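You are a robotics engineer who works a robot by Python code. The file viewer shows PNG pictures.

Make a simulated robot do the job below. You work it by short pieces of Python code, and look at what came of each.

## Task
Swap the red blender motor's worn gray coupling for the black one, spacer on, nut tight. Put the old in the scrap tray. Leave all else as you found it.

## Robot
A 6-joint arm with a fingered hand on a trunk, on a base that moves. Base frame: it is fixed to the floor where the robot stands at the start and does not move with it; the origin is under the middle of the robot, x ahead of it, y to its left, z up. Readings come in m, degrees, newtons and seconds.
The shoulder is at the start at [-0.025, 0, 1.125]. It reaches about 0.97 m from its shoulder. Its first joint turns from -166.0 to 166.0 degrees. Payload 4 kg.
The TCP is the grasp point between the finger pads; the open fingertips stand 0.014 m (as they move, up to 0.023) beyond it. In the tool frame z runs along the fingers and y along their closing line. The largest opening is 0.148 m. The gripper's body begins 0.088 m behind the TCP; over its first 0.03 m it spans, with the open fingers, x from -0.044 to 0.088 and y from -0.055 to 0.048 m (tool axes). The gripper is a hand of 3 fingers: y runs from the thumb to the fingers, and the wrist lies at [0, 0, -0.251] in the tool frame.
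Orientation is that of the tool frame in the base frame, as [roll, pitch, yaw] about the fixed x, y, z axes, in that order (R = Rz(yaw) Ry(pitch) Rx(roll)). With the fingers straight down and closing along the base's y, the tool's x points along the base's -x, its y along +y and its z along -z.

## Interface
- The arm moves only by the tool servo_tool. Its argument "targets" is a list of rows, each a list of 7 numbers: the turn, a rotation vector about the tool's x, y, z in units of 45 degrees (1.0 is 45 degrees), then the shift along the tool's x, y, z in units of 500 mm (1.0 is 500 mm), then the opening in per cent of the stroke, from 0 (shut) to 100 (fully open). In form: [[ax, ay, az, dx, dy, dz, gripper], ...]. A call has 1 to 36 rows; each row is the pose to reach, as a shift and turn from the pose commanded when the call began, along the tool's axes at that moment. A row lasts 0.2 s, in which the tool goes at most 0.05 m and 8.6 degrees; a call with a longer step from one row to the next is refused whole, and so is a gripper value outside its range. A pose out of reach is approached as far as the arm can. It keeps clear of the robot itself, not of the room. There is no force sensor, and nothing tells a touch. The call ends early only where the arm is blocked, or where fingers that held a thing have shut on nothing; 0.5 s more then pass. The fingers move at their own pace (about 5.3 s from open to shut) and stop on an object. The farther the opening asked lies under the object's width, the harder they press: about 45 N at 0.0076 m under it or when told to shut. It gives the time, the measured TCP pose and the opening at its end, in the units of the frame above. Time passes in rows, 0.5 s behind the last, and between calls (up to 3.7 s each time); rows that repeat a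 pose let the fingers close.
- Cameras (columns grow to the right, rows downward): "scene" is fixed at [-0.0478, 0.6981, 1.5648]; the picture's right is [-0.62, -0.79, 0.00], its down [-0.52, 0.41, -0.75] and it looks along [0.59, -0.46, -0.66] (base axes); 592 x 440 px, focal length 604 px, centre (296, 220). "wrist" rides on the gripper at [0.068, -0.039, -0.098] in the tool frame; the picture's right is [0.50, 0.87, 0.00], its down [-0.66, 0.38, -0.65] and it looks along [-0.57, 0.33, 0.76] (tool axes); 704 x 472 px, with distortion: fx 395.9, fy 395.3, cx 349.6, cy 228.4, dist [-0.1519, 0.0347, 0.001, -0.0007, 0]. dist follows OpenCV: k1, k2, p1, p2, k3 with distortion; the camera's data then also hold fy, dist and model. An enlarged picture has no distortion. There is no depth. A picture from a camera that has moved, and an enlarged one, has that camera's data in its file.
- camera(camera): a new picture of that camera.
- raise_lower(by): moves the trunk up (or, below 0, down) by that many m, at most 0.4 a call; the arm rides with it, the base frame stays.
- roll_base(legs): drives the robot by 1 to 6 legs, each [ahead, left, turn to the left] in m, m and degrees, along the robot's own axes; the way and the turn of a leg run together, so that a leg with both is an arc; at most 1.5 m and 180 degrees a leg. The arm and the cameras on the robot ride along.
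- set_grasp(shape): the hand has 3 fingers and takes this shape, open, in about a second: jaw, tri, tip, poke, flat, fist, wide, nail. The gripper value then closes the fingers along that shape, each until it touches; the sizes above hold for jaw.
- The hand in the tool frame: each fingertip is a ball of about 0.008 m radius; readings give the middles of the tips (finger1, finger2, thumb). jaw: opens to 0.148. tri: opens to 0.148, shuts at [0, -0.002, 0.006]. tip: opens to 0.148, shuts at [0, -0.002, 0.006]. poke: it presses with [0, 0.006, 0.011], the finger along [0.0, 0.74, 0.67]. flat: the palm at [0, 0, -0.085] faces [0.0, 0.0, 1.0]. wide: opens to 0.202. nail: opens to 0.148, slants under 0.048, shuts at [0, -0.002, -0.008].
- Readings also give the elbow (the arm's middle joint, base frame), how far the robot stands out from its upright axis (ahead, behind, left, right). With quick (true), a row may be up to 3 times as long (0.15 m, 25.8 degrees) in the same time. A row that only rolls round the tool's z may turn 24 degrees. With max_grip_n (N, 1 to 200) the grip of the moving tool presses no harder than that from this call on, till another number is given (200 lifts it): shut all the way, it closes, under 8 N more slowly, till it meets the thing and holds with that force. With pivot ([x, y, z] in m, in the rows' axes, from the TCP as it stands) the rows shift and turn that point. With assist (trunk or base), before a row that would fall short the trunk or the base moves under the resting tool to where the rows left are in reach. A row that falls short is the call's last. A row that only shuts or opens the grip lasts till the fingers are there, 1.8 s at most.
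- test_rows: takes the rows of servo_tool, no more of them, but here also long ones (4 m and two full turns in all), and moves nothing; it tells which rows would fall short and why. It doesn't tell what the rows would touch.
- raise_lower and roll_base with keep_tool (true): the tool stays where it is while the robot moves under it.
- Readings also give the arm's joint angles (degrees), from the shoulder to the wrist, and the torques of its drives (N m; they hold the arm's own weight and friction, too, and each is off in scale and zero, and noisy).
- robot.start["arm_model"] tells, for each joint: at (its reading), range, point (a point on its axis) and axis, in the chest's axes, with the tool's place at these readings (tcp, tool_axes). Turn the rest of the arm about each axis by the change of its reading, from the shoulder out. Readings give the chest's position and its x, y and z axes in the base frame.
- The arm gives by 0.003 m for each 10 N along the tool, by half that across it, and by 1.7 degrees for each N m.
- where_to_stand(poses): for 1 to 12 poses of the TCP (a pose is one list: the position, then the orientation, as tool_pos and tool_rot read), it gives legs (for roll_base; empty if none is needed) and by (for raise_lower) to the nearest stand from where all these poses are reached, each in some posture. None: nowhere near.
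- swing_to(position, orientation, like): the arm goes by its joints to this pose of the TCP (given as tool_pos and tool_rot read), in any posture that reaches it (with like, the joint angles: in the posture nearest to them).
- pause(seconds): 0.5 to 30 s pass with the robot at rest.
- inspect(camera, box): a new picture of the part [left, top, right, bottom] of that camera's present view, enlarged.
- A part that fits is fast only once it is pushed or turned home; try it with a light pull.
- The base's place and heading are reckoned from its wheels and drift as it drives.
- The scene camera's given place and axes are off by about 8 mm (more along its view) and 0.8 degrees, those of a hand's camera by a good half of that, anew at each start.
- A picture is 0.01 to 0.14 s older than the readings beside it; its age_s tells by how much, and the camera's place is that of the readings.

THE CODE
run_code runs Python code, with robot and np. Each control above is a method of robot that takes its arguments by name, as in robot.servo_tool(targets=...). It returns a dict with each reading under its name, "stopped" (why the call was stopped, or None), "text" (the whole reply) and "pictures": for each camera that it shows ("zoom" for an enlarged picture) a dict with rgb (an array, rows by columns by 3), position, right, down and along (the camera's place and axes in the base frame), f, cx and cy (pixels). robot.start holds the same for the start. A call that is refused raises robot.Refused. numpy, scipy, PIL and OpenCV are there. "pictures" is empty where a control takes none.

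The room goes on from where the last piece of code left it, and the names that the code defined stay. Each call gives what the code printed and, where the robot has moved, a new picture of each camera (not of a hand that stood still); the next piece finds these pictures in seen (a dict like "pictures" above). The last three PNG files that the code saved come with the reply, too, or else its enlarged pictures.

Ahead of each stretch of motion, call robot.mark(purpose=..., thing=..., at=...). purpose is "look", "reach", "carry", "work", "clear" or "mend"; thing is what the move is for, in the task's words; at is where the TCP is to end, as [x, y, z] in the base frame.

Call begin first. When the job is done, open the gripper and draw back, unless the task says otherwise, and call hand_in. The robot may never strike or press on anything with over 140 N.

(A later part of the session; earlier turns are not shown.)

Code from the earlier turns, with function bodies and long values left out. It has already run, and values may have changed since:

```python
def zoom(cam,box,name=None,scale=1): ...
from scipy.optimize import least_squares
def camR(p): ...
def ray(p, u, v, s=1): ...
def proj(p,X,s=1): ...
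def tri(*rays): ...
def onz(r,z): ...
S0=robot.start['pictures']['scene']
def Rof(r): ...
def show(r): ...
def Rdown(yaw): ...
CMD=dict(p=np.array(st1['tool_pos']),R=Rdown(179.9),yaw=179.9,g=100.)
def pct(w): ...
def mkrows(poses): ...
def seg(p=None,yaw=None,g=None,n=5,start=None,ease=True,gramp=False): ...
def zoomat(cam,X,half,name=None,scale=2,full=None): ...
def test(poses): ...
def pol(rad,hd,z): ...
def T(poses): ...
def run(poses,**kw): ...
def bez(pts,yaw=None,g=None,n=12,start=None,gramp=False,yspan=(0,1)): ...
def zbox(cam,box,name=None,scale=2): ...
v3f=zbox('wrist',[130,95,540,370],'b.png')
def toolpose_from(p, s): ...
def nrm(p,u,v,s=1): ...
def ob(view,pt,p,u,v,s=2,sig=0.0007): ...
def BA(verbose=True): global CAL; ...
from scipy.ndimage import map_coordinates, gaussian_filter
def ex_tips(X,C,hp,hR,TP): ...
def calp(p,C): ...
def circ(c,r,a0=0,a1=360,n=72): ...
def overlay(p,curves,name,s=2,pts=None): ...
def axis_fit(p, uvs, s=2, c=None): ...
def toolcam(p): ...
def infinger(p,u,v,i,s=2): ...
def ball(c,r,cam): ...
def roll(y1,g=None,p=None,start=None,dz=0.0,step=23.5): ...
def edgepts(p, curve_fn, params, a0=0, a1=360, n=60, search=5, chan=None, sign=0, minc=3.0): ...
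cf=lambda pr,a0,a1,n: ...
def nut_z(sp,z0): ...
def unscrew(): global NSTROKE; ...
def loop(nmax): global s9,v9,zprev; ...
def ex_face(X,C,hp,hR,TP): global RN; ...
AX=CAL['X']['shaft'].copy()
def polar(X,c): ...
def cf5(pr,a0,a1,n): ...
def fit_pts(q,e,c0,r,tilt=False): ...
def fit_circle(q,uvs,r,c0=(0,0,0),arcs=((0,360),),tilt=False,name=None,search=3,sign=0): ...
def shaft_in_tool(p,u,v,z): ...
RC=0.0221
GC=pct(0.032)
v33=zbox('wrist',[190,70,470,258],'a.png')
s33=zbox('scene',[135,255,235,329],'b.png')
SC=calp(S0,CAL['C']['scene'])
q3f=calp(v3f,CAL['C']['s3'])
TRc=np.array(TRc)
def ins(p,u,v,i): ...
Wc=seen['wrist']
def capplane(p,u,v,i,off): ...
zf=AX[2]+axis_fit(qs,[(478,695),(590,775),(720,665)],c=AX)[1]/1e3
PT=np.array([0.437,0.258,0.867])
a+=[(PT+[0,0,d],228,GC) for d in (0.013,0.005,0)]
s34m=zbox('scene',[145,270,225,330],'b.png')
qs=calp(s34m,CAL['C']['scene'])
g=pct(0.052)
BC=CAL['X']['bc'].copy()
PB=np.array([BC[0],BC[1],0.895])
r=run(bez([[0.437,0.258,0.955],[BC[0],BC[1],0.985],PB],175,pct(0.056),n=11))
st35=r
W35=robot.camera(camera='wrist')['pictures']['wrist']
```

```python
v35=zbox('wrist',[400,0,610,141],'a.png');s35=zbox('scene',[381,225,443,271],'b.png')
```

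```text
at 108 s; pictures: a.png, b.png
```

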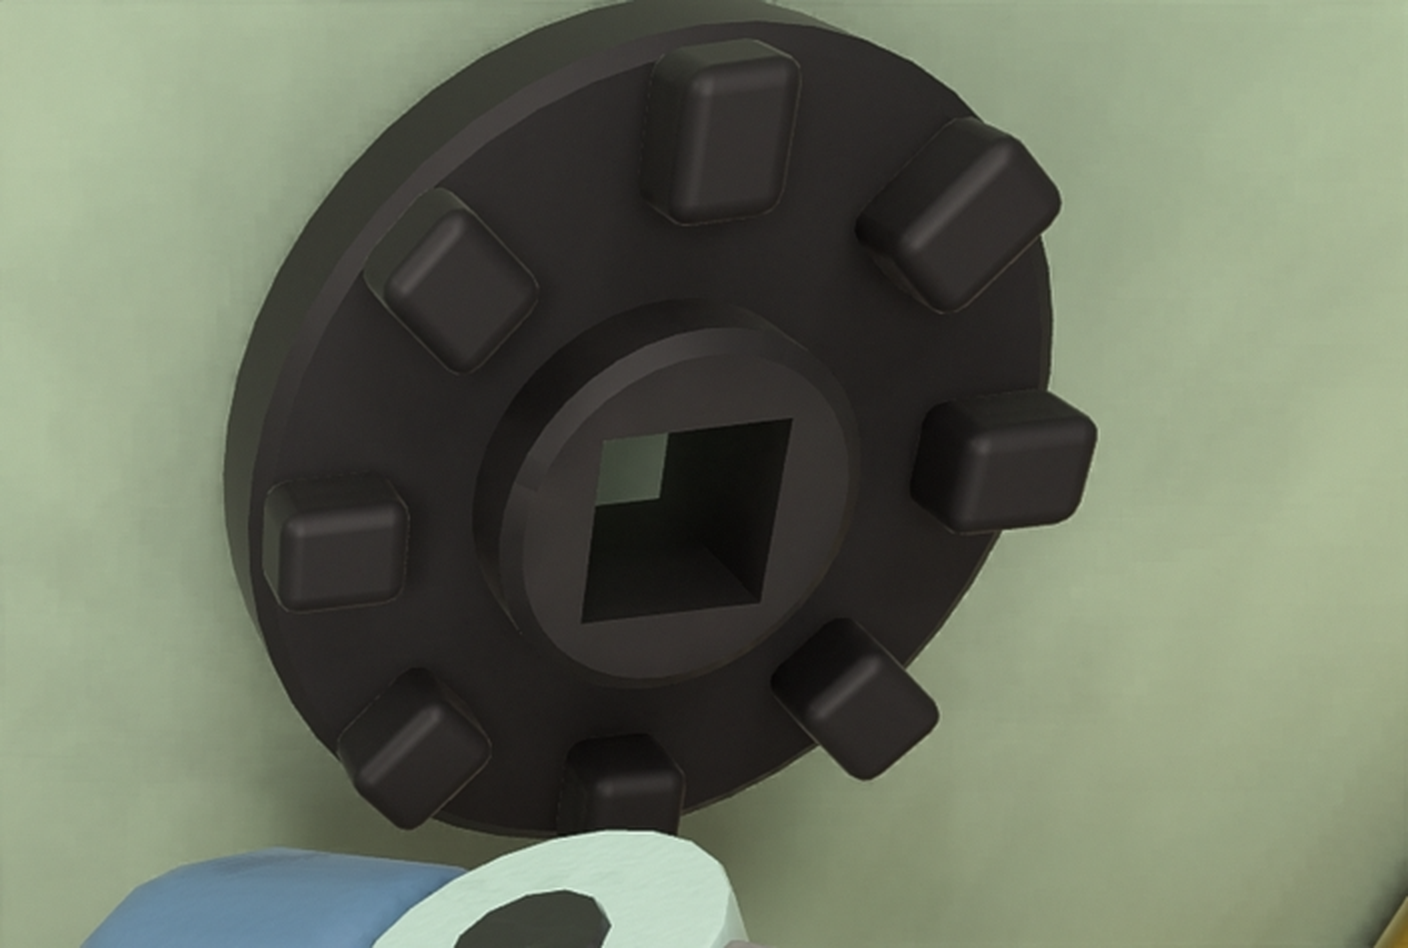

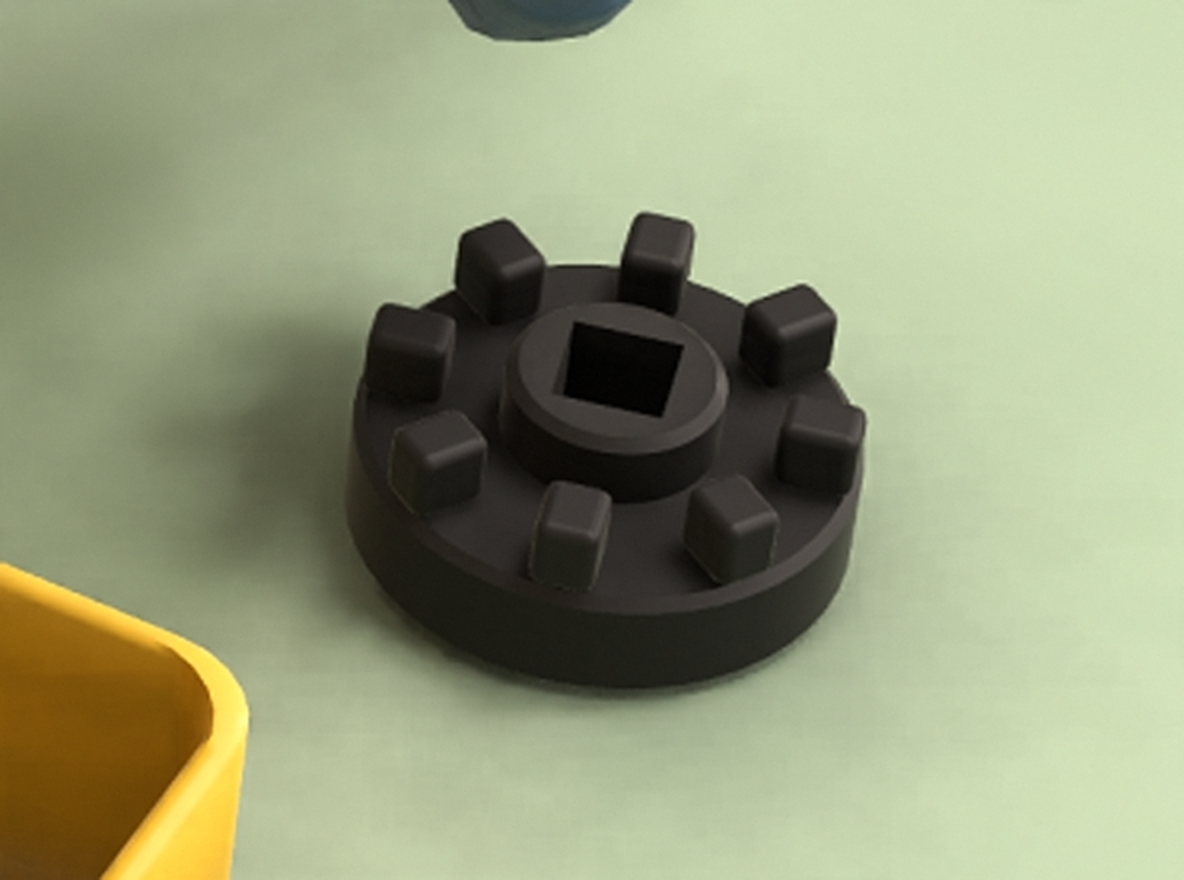

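```python
RSQ=0.00688
def fit_square(q,uvs,z0,s=2):
    # corners in order; returns centre and the angle of the first corner
    P=np.array([onz(ray(q,u,v,s),z0) for u,v in uvs]);c=P.mean(0);d=P-c;a=np.arctan2(d[:,1],d[:,0]);sg=np.sign(np.sin(a[1]-a[0]))
    def mdl(x):
        t=x[3]+sg*np.arange(len(uvs))*np.pi/2;return np.c_[x[0]+RSQ*np.cos(t),x[1]+RSQ*np.sin(t),np.full(len(t),x[2])]
    so=least_squares(lambda x:(proj(q,mdl(x),s)-np.array(uvs)).ravel(),np.r_[c,a[0]],x_scale=[1e-3]*3+[0.1])
    print('square',so.x[:3]*1e3,'angle',np.degrees(so.x[3])%90,'res px',np.abs(so.fun).max());return so.x
x=fit_square(toolcam(v35),[(602,441),(793,418),(760,603),(581,624)],0.027)
p35,R35=toolpose_from(W35,st35);print('base',p35+R35@x[:3]);d=R35@np.array([np.cos(x[3]),np.sin(x[3]),0]);print(np.degrees(np.arctan2(d[1],d[0]))%90)
qs=calp(s35,CAL['C']['scene']);P=np.array([onz(ray(qs,u,v,2),0.8697) for u,v in [(574,322),(684,345),(661,418),(551,394)]]);print(P.mean(0),[polar(k,P.mean(0)) for k in P])
BC2=CMD['p']+CMD['R']@x[:3];print('cmd frame',BC2)
```

```text
square [61.2076 30.9576 26.017 ] angle 7.973689064594225 res px 0.8563609300588269
base [0.4158 0.1025 0.8704]
76.67422583398564
[0.4161 0.1015 0.8697] [(np.float64(6.75), np.float64(-13.1), np.float64(0.8697)), (np.float64(6.9), np.float64(-102.7), np.float64(0.8697)), (np.float64(6.78), np.float64(166.5), np.float64(0.8697)), (np.float64(6.85), np.float64(77.1), np.float64(0.8697))]
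cmd frame [0.4151 0.1059 0.869 ]
at 108 s; pictures: none, as the robot has not moved
```

```python
PB=np.array([0.4155,0.1035,0.8665])
robot.mark(purpose='reach',thing='black coupling',at=list(map(float,PB)))
a=bez([[0.44,0.089,0.905],[PB[0],PB[1],0.907],[PB[0],PB[1],0.889]],175,None,n=6)
a+=[(PB+[0,0,d],175,CMD['g']) for d in (0.014,0.006,0)]
r=run(a)
v36=zbox('wrist',[190,100,470,288],'a.png');s36=zbox('scene',[362,200,462,274],'b.png')
```

```text
t 110.0 pos [0.4128 0.1033 0.8783] rot [178.9, -0.9, 175.1] w 0.0577 stopped None
 tips [[0.0304, 0.0173, 0.0019], [-0.0306, 0.0175, 0.0058], [0.0004, -0.0357, 0.0053]]
 q [14.9, 29.2, 0.0, 111.9, 5.3, 32.9, -104.3] 
 tau [1.5, -5.39, 0.36, -2.34, -0.02, -2.28, -0.02]
 meas-cmd mm [-2.7 -0.2 11.8] yaw 0.1
at 110 s; pictures: scene, wrist, a.png, b.png
```

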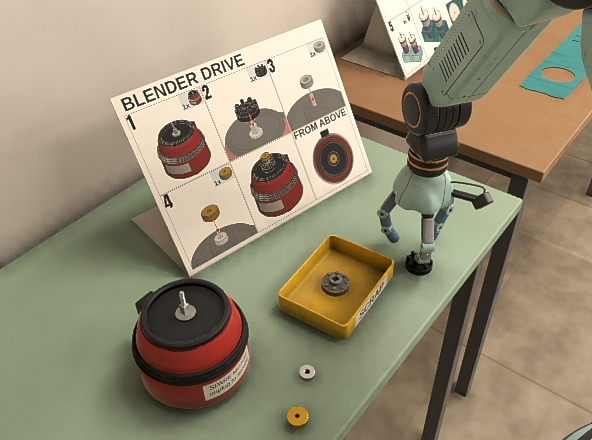

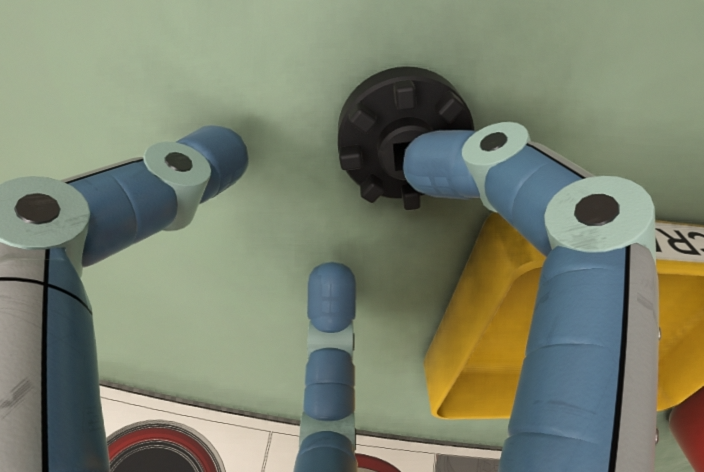

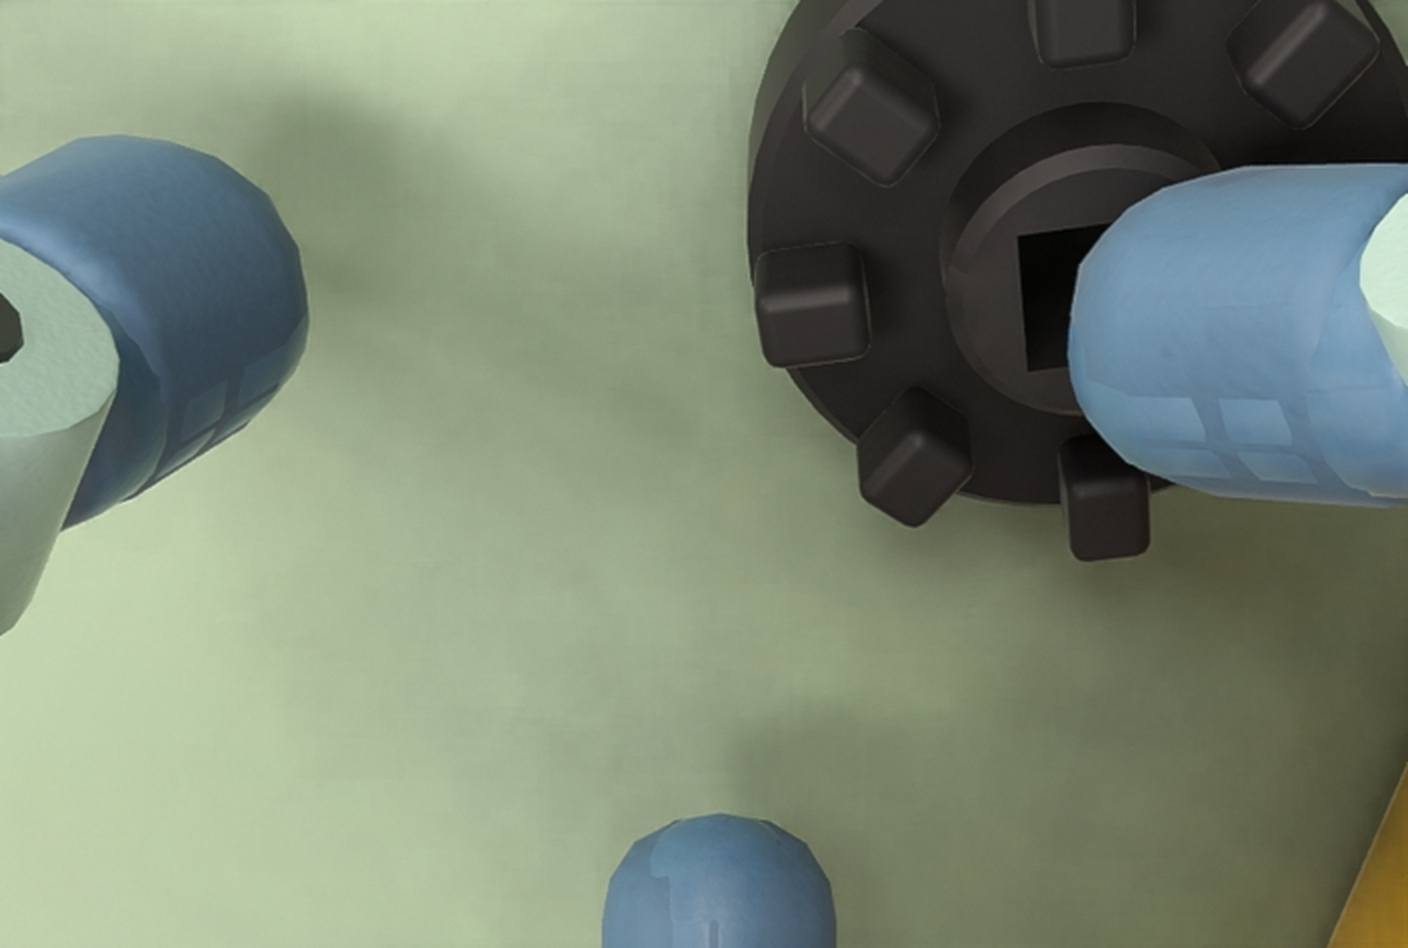

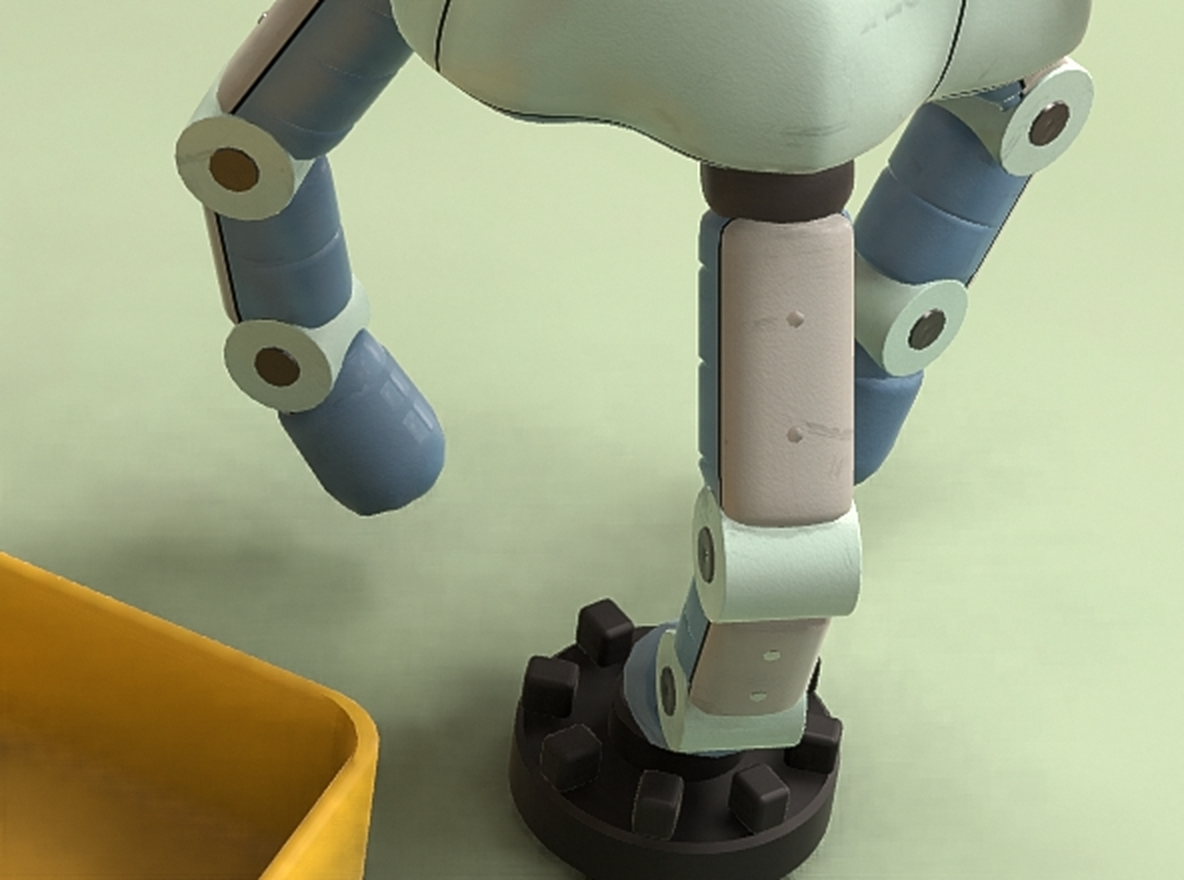

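```python
s36b=zbox('scene',[388,240,450,286],'c.png')
robot.mark(purpose='mend',thing='black coupling',at=list(map(float,PB+[0,0,0.026])))
r=run([(PB+[0,0,d],175,CMD['g']) for d in (0.008,0.016,0.022,0.026)])
st37=r;W37=robot.camera(camera='wrist')['pictures']['wrist']
v37=zbox('wrist',[290,40,520,194],'a.png');s37=zbox('scene',[388,240,450,286],'b.png')
```

```text
t 111.3 pos [0.4158 0.1002 0.8925] rot [-179.9, -0.1, 174.9] w 0.0552 stopped None
 tips [[0.0307, 0.018, 0.0065], [-0.0306, 0.0175, 0.0058], [0.0004, -0.0357, 0.0053]]
 q [14.6, 26.9, 0.0, 112.6, 3.3, 33.3, -102.3] 
 tau [0.98, -16.7, 0.56, -5.02, 0.01, -0.09, 0.0]
 meas-cmd mm [ 0.3 -3.3 -0. ] yaw -0.1
at 111 s; pictures: scene, wrist, c.png, a.png, b.png
```

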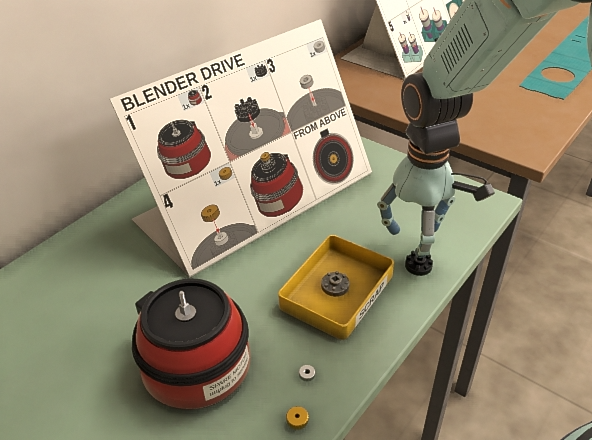

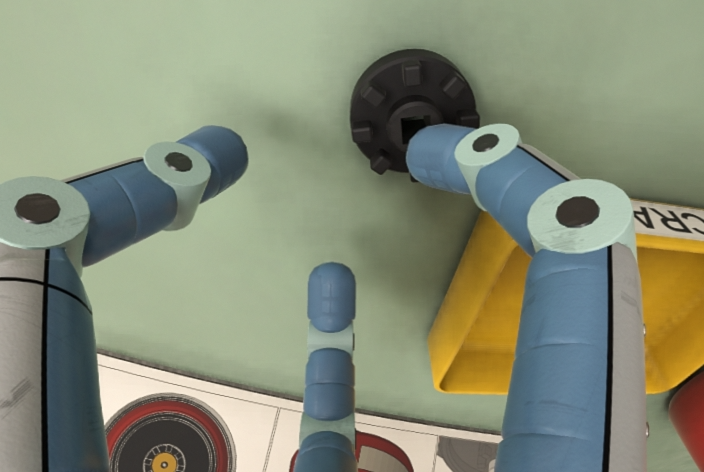

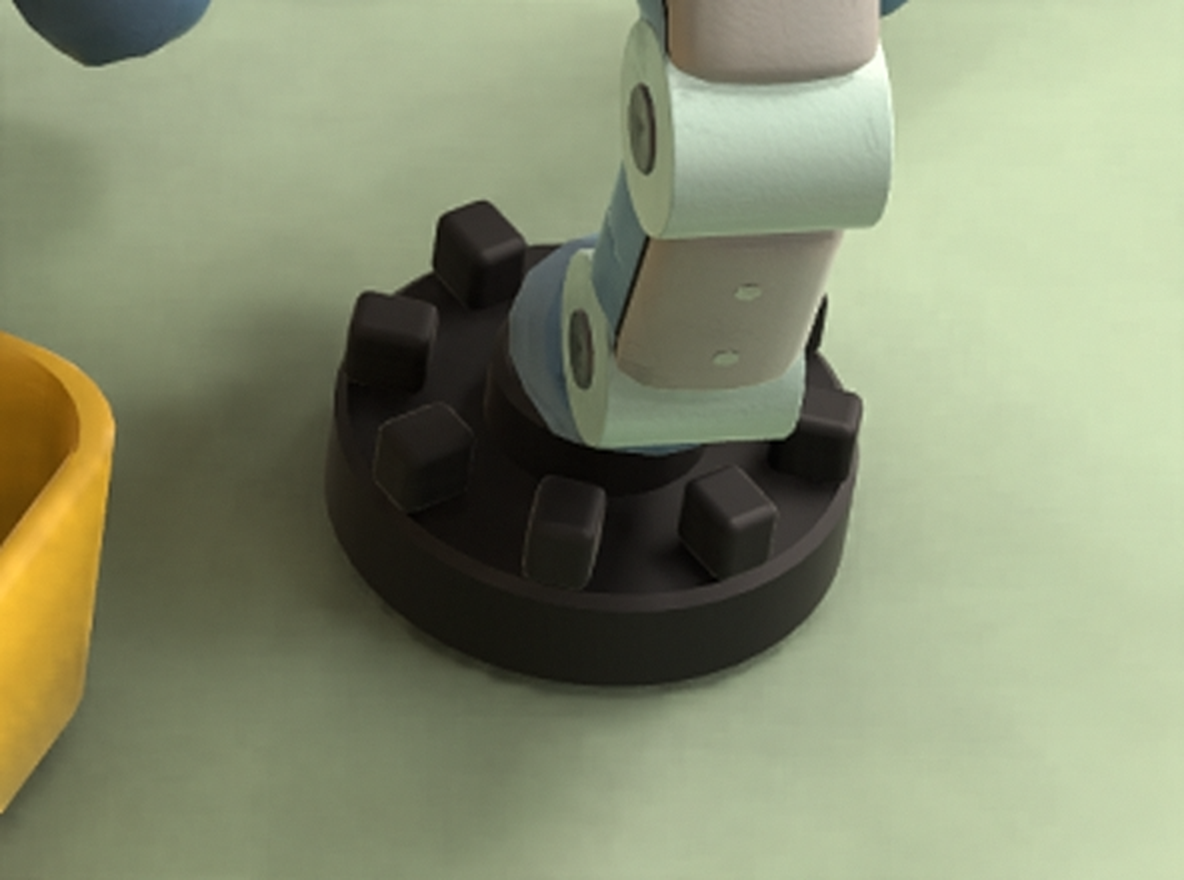

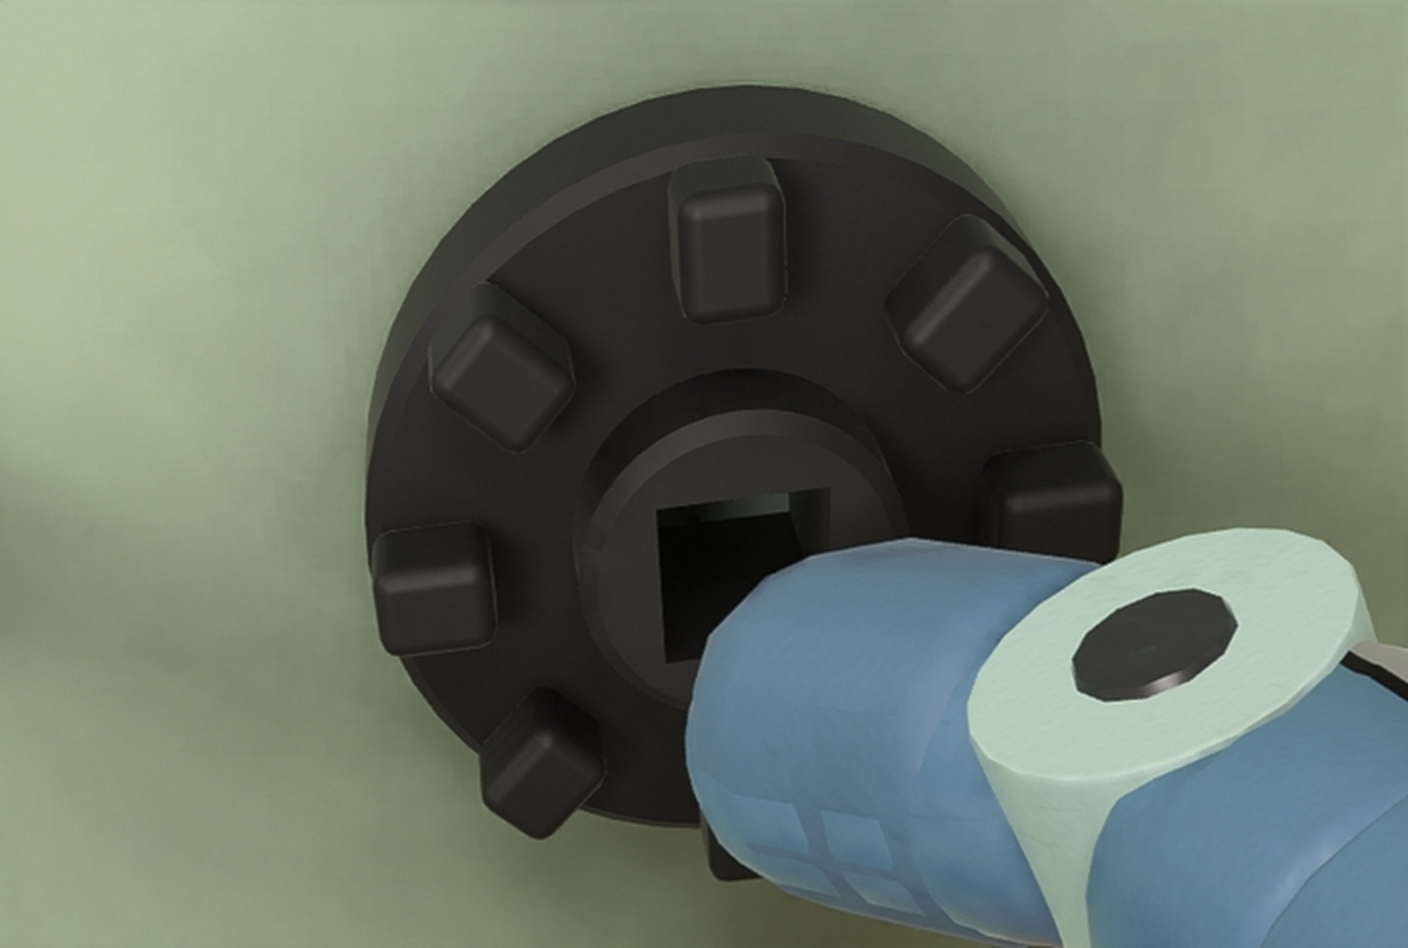

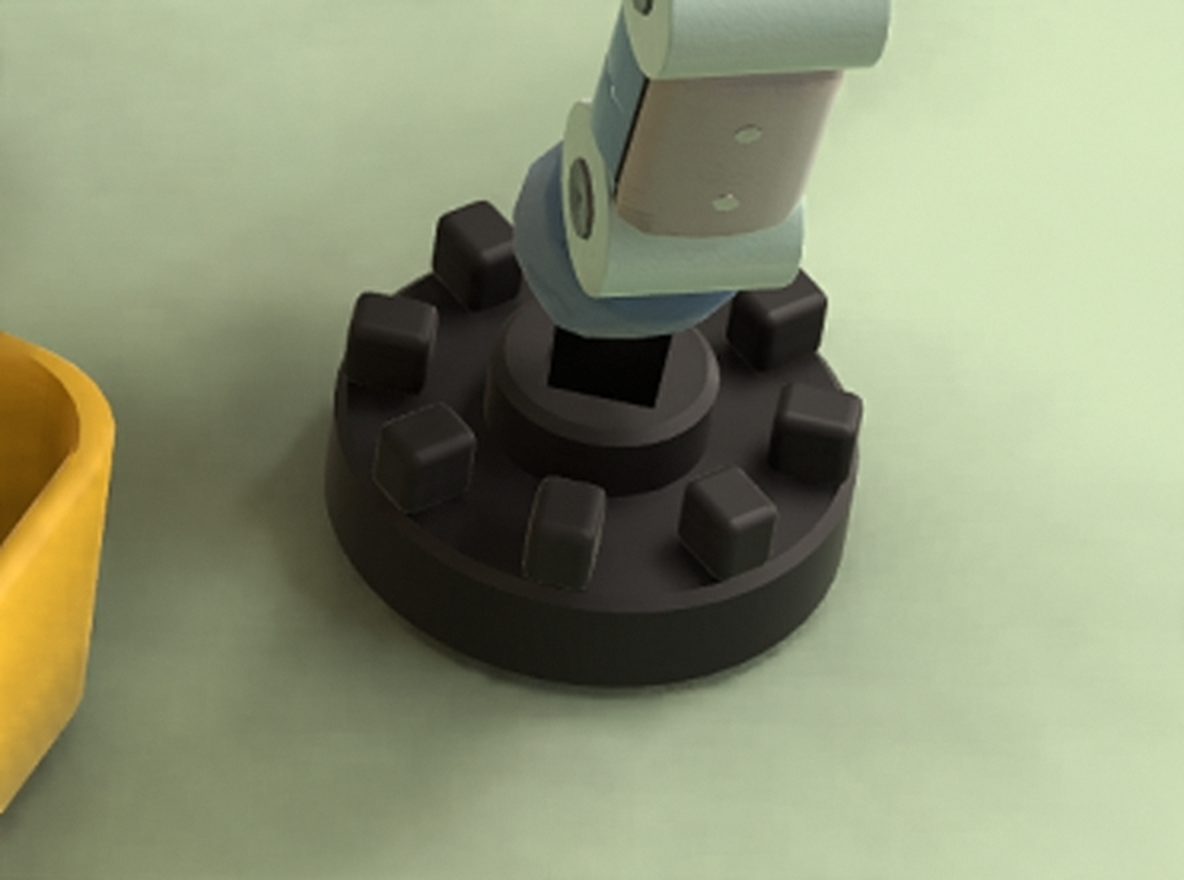

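```python
x=fit_square(toolcam(v37),[(666,663),(657,509),(830,488)],0.023)
BC2=CMD['p']+CMD['R']@x[:3];print('cmd frame',BC2)
PB=np.array([BC2[0]+0.0003,BC2[1]-0.002,0.888])
robot.mark(purpose='reach',thing='black coupling',at=[float(PB[0]),float(PB[1]),0.866])
r=run(seg(PB,n=4))
v38=zbox('wrist',[200,80,460,254],'a.png');s38=zbox('scene',[388,240,450,286],'b.png')
```

```text
square [29.6614 16.1632 23.6102] angle 7.1696910370958165 res px 0.6534229160037057
cmd frame [0.3874 0.1222 0.8689]
t 112.6 pos [0.3867 0.1176 0.8893] rot [-179.9, 0.0, 174.9] w 0.0558 stopped None
 tips [[0.0307, 0.018, 0.0065], [-0.0306, 0.0175, 0.0058], [0.0004, -0.0357, 0.0053]]
 q [13.2, 24.5, 0.0, 118.8, 3.3, 29.3, -101.0] 
 tau [0.81, -15.55, 0.57, -5.12, 0.15, -0.06, -0.07]
 meas-cmd mm [-0.9602 -2.5869  1.3   ] yaw -0.1
at 113 s; pictures: scene, wrist, a.png, b.png
```

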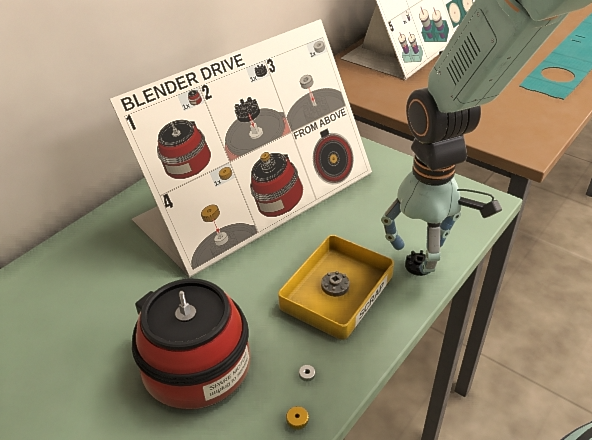

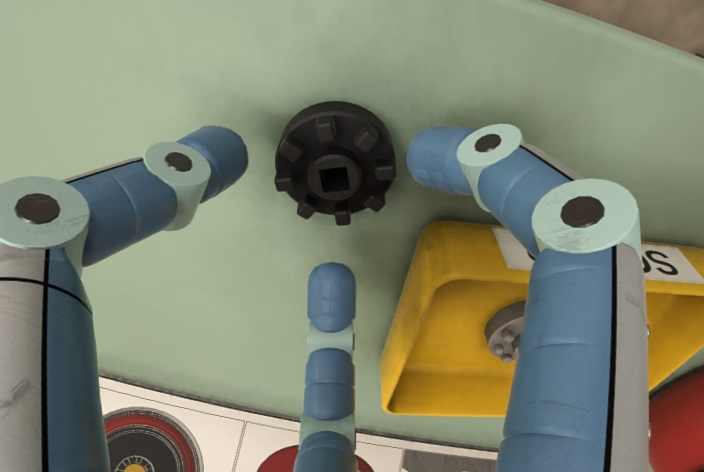

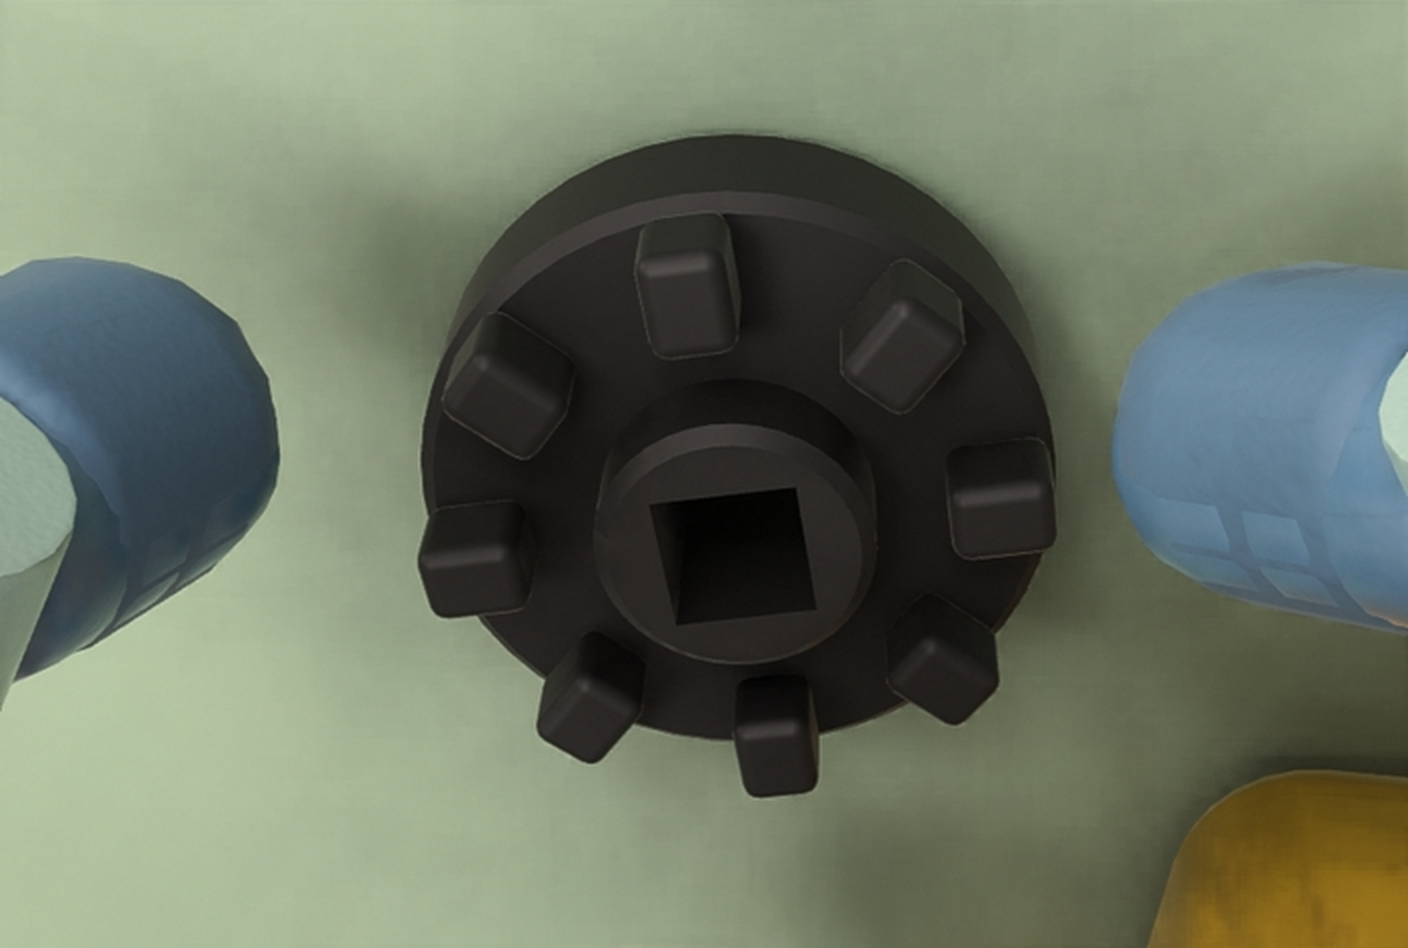

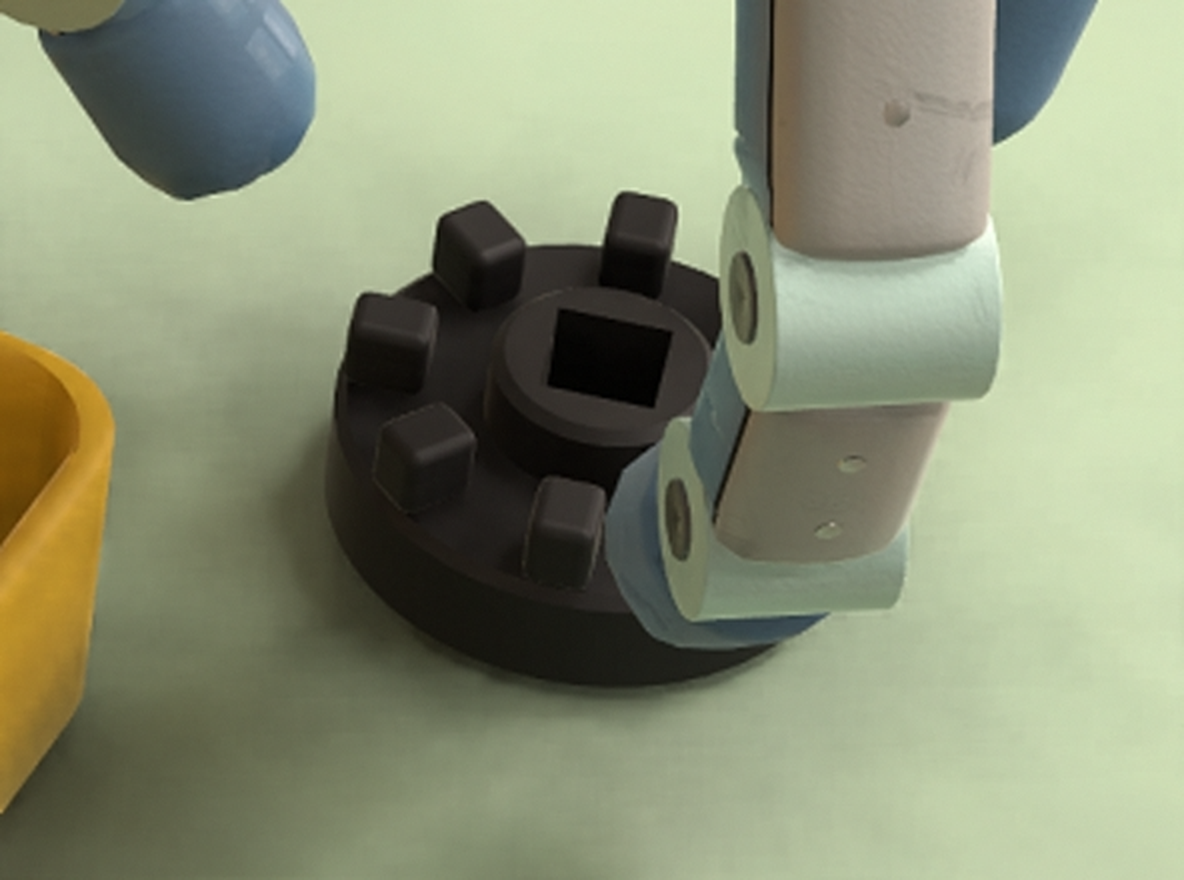

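```python
x=fit_square(toolcam(v38),[(650,505),(797,488),(817,609),(676,625)],0.019)
c=CMD['p']+CMD['R']@x[:3];print(c)
PB=np.array([c[0],c[1],c[2]-0.0033])
r=run(seg(PB,None,pct(0.052),n=4))
v39=zbox('wrist',[190,100,470,288],'a.png')
def auto_square(p,xg,name=None):
    q=toolcam(p);x=np.array(xg,float)
    for it,se in enumerate((9,4,2.5)):
        img=gaussian_filter(p['rgb'].astype(float).mean(2),0.7);E=[]
        def mdl(x):
            t=x[3]+np.arange(4)*np.pi/2;return np.c_[x[0]+RSQ*np.cos(t),x[1]+RSQ*np.sin(t),np.full(4,x[2])]
        uv=proj(q,mdl(x));cc=uv.mean(0);ss=np.arange(-se,se+.01,.25)
        for k in range(4):
            a,b=uv[k],uv[(k+1)%4];t=(b-a)/np.linalg.norm(b-a);n=np.array([t[1],-t[0]]);n*=np.sign(n@(a-cc))
            for f in np.linspace(.15,.85,15):
                L=a+(b-a)*f+ss[:,None]*n-0.5;v=np.gradient(gaussian_filter(np.log(map_coordinates(img,[L[:,1],L[:,0]],order=1)+40),2));i=np.argmax(v)
                if 0<i<len(ss)-1: E.append((k,L[i]+0.5))
        def res(x):
            uv=proj(q,mdl(x));o=[]
            for k,pt in E:
                a,b=uv[k],uv[(k+1)%4];t=(b-a)/np.linalg.norm(b-a);o.append((pt-a)@[t[1],-t[0]])
            return o
        so=least_squares(res,x,x_scale=[1e-3]*3+[.1],loss='cauchy',f_scale=0.5);x=so.x
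    print('auto square',x[:3]*1e3,np.degrees(x[3])%90,'med',np.median(np.abs(so.fun)),len(E))
    if name: overlay(q,[mdl(x)],name,pts=[e[1] for e in E])
    return x
```

```text
square [ 0.9352  1.1614 19.4192] angle 7.235518706867623 res px 0.5641232551218991
[0.3868 0.1214 0.8686]
t 113.7 pos [0.3859 0.1199 0.8664] rot [-179.9, -0.1, 175.0] w 0.0531 stopped None
 tips [[0.0294, 0.0169, 0.0063], [-0.0292, 0.0163, 0.0059], [0.0011, -0.034, 0.0058]]
 q [13.0, 27.3, 0.0, 119.1, 3.6, 26.2, -101.3] 
 tau [0.94, -16.03, 0.55, -4.26, 0.15, -0.09, -0.03]
 meas-cmd mm [-0.9298 -1.5254  1.1192] yaw 0.0
at 114 s; pictures: scene, wrist, a.png
```

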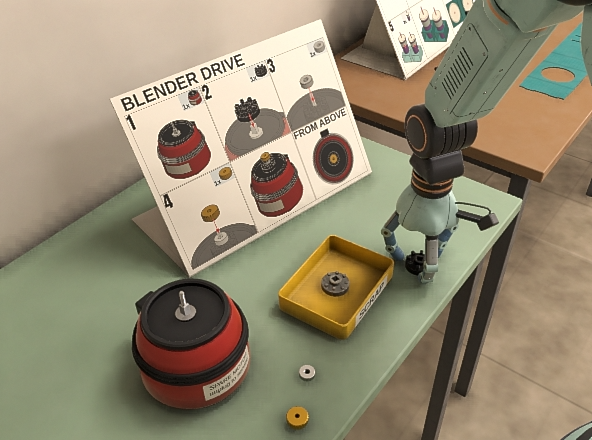

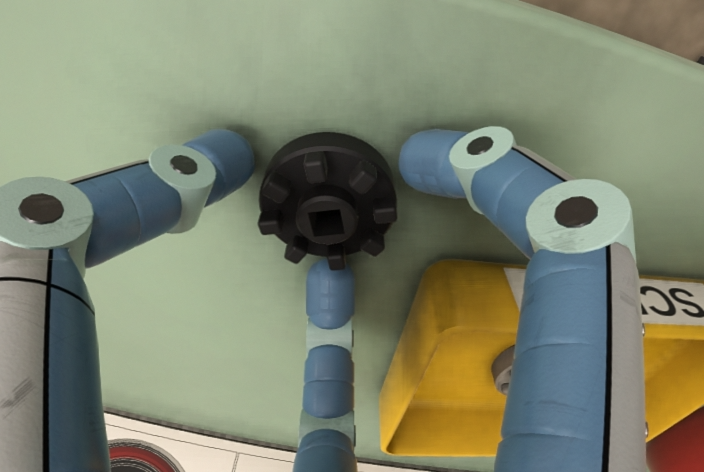

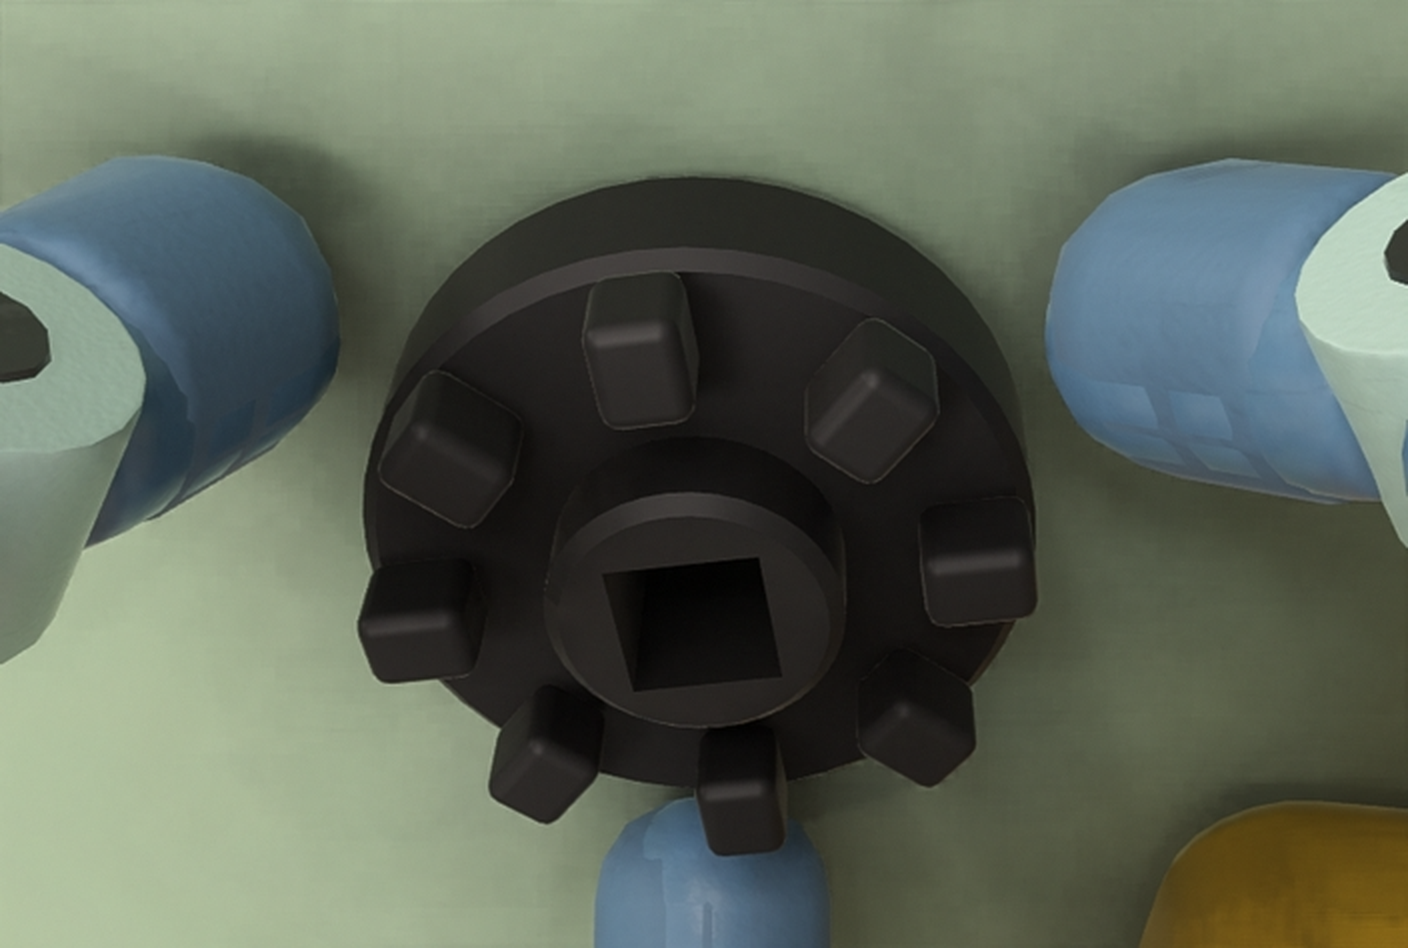

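```python
x=fit_square(toolcam(v39),[(603,574),(761,557),(782,676),(633,692)],-0.003)
r=run([(PB,175,GC)],max_grip_n=12)
robot.mark(purpose='carry',thing='black coupling',at=list(map(float,PB+[0,0,0.012])))
tips=np.array(r['fingertips']);rr=np.hypot(tips[:,0],tips[:,1]);print(rr)
if rr.max()-rr.min()<0.004 and rr.min()>0.023:
    r=run([(PB+[0,0,d],175,GC) for d in (0.002,0.006,0.012)])
v40=zbox('wrist',[190,100,470,288],'a.png');s40=zbox('scene',[368,215,468,289],'b.png')
```

```text
square [-0.0058 -0.1677 -4.1137] angle 7.427096219475715 res px 0.7873470652868946
t 114.9 pos [0.3857 0.12   0.8667] rot [-179.9, -0.1, 175.0] w 0.0421 stopped None
 tips [[0.0231, 0.0135, 0.0046], [-0.0218, 0.0124, 0.0044], [-0.0002, -0.0267, 0.0053]]
 q [13.0, 27.3, 0.0, 119.1, 3.7, 26.2, -101.3] 
 tau [1.14, -16.09, 0.57, -4.47, 0.19, 0.02, -0.07]
 meas-cmd mm [-1.1298 -1.4254  1.4192] yaw 0.0
[0.0268 0.0251 0.0267]
t 116.0 pos [0.3862 0.1213 0.8789] rot [-179.9, -0.1, 174.9] w 0.0421 stopped None
 tips [[0.0231, 0.0135, 0.0046], [-0.0227, 0.0131, 0.0049], [-0.0002, -0.0267, 0.0053]]
 q [13.0, 25.7, 0.0, 119.3, 3.4, 27.7, -101.0] 
 tau [1.35, -15.74, 0.48, -4.94, 0.15, -0.08, -0.05]
 meas-cmd mm [-0.6298 -0.1254  1.6192] yaw -0.1
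at 116 s; pictures: scene, wrist, a.png, b.png
```

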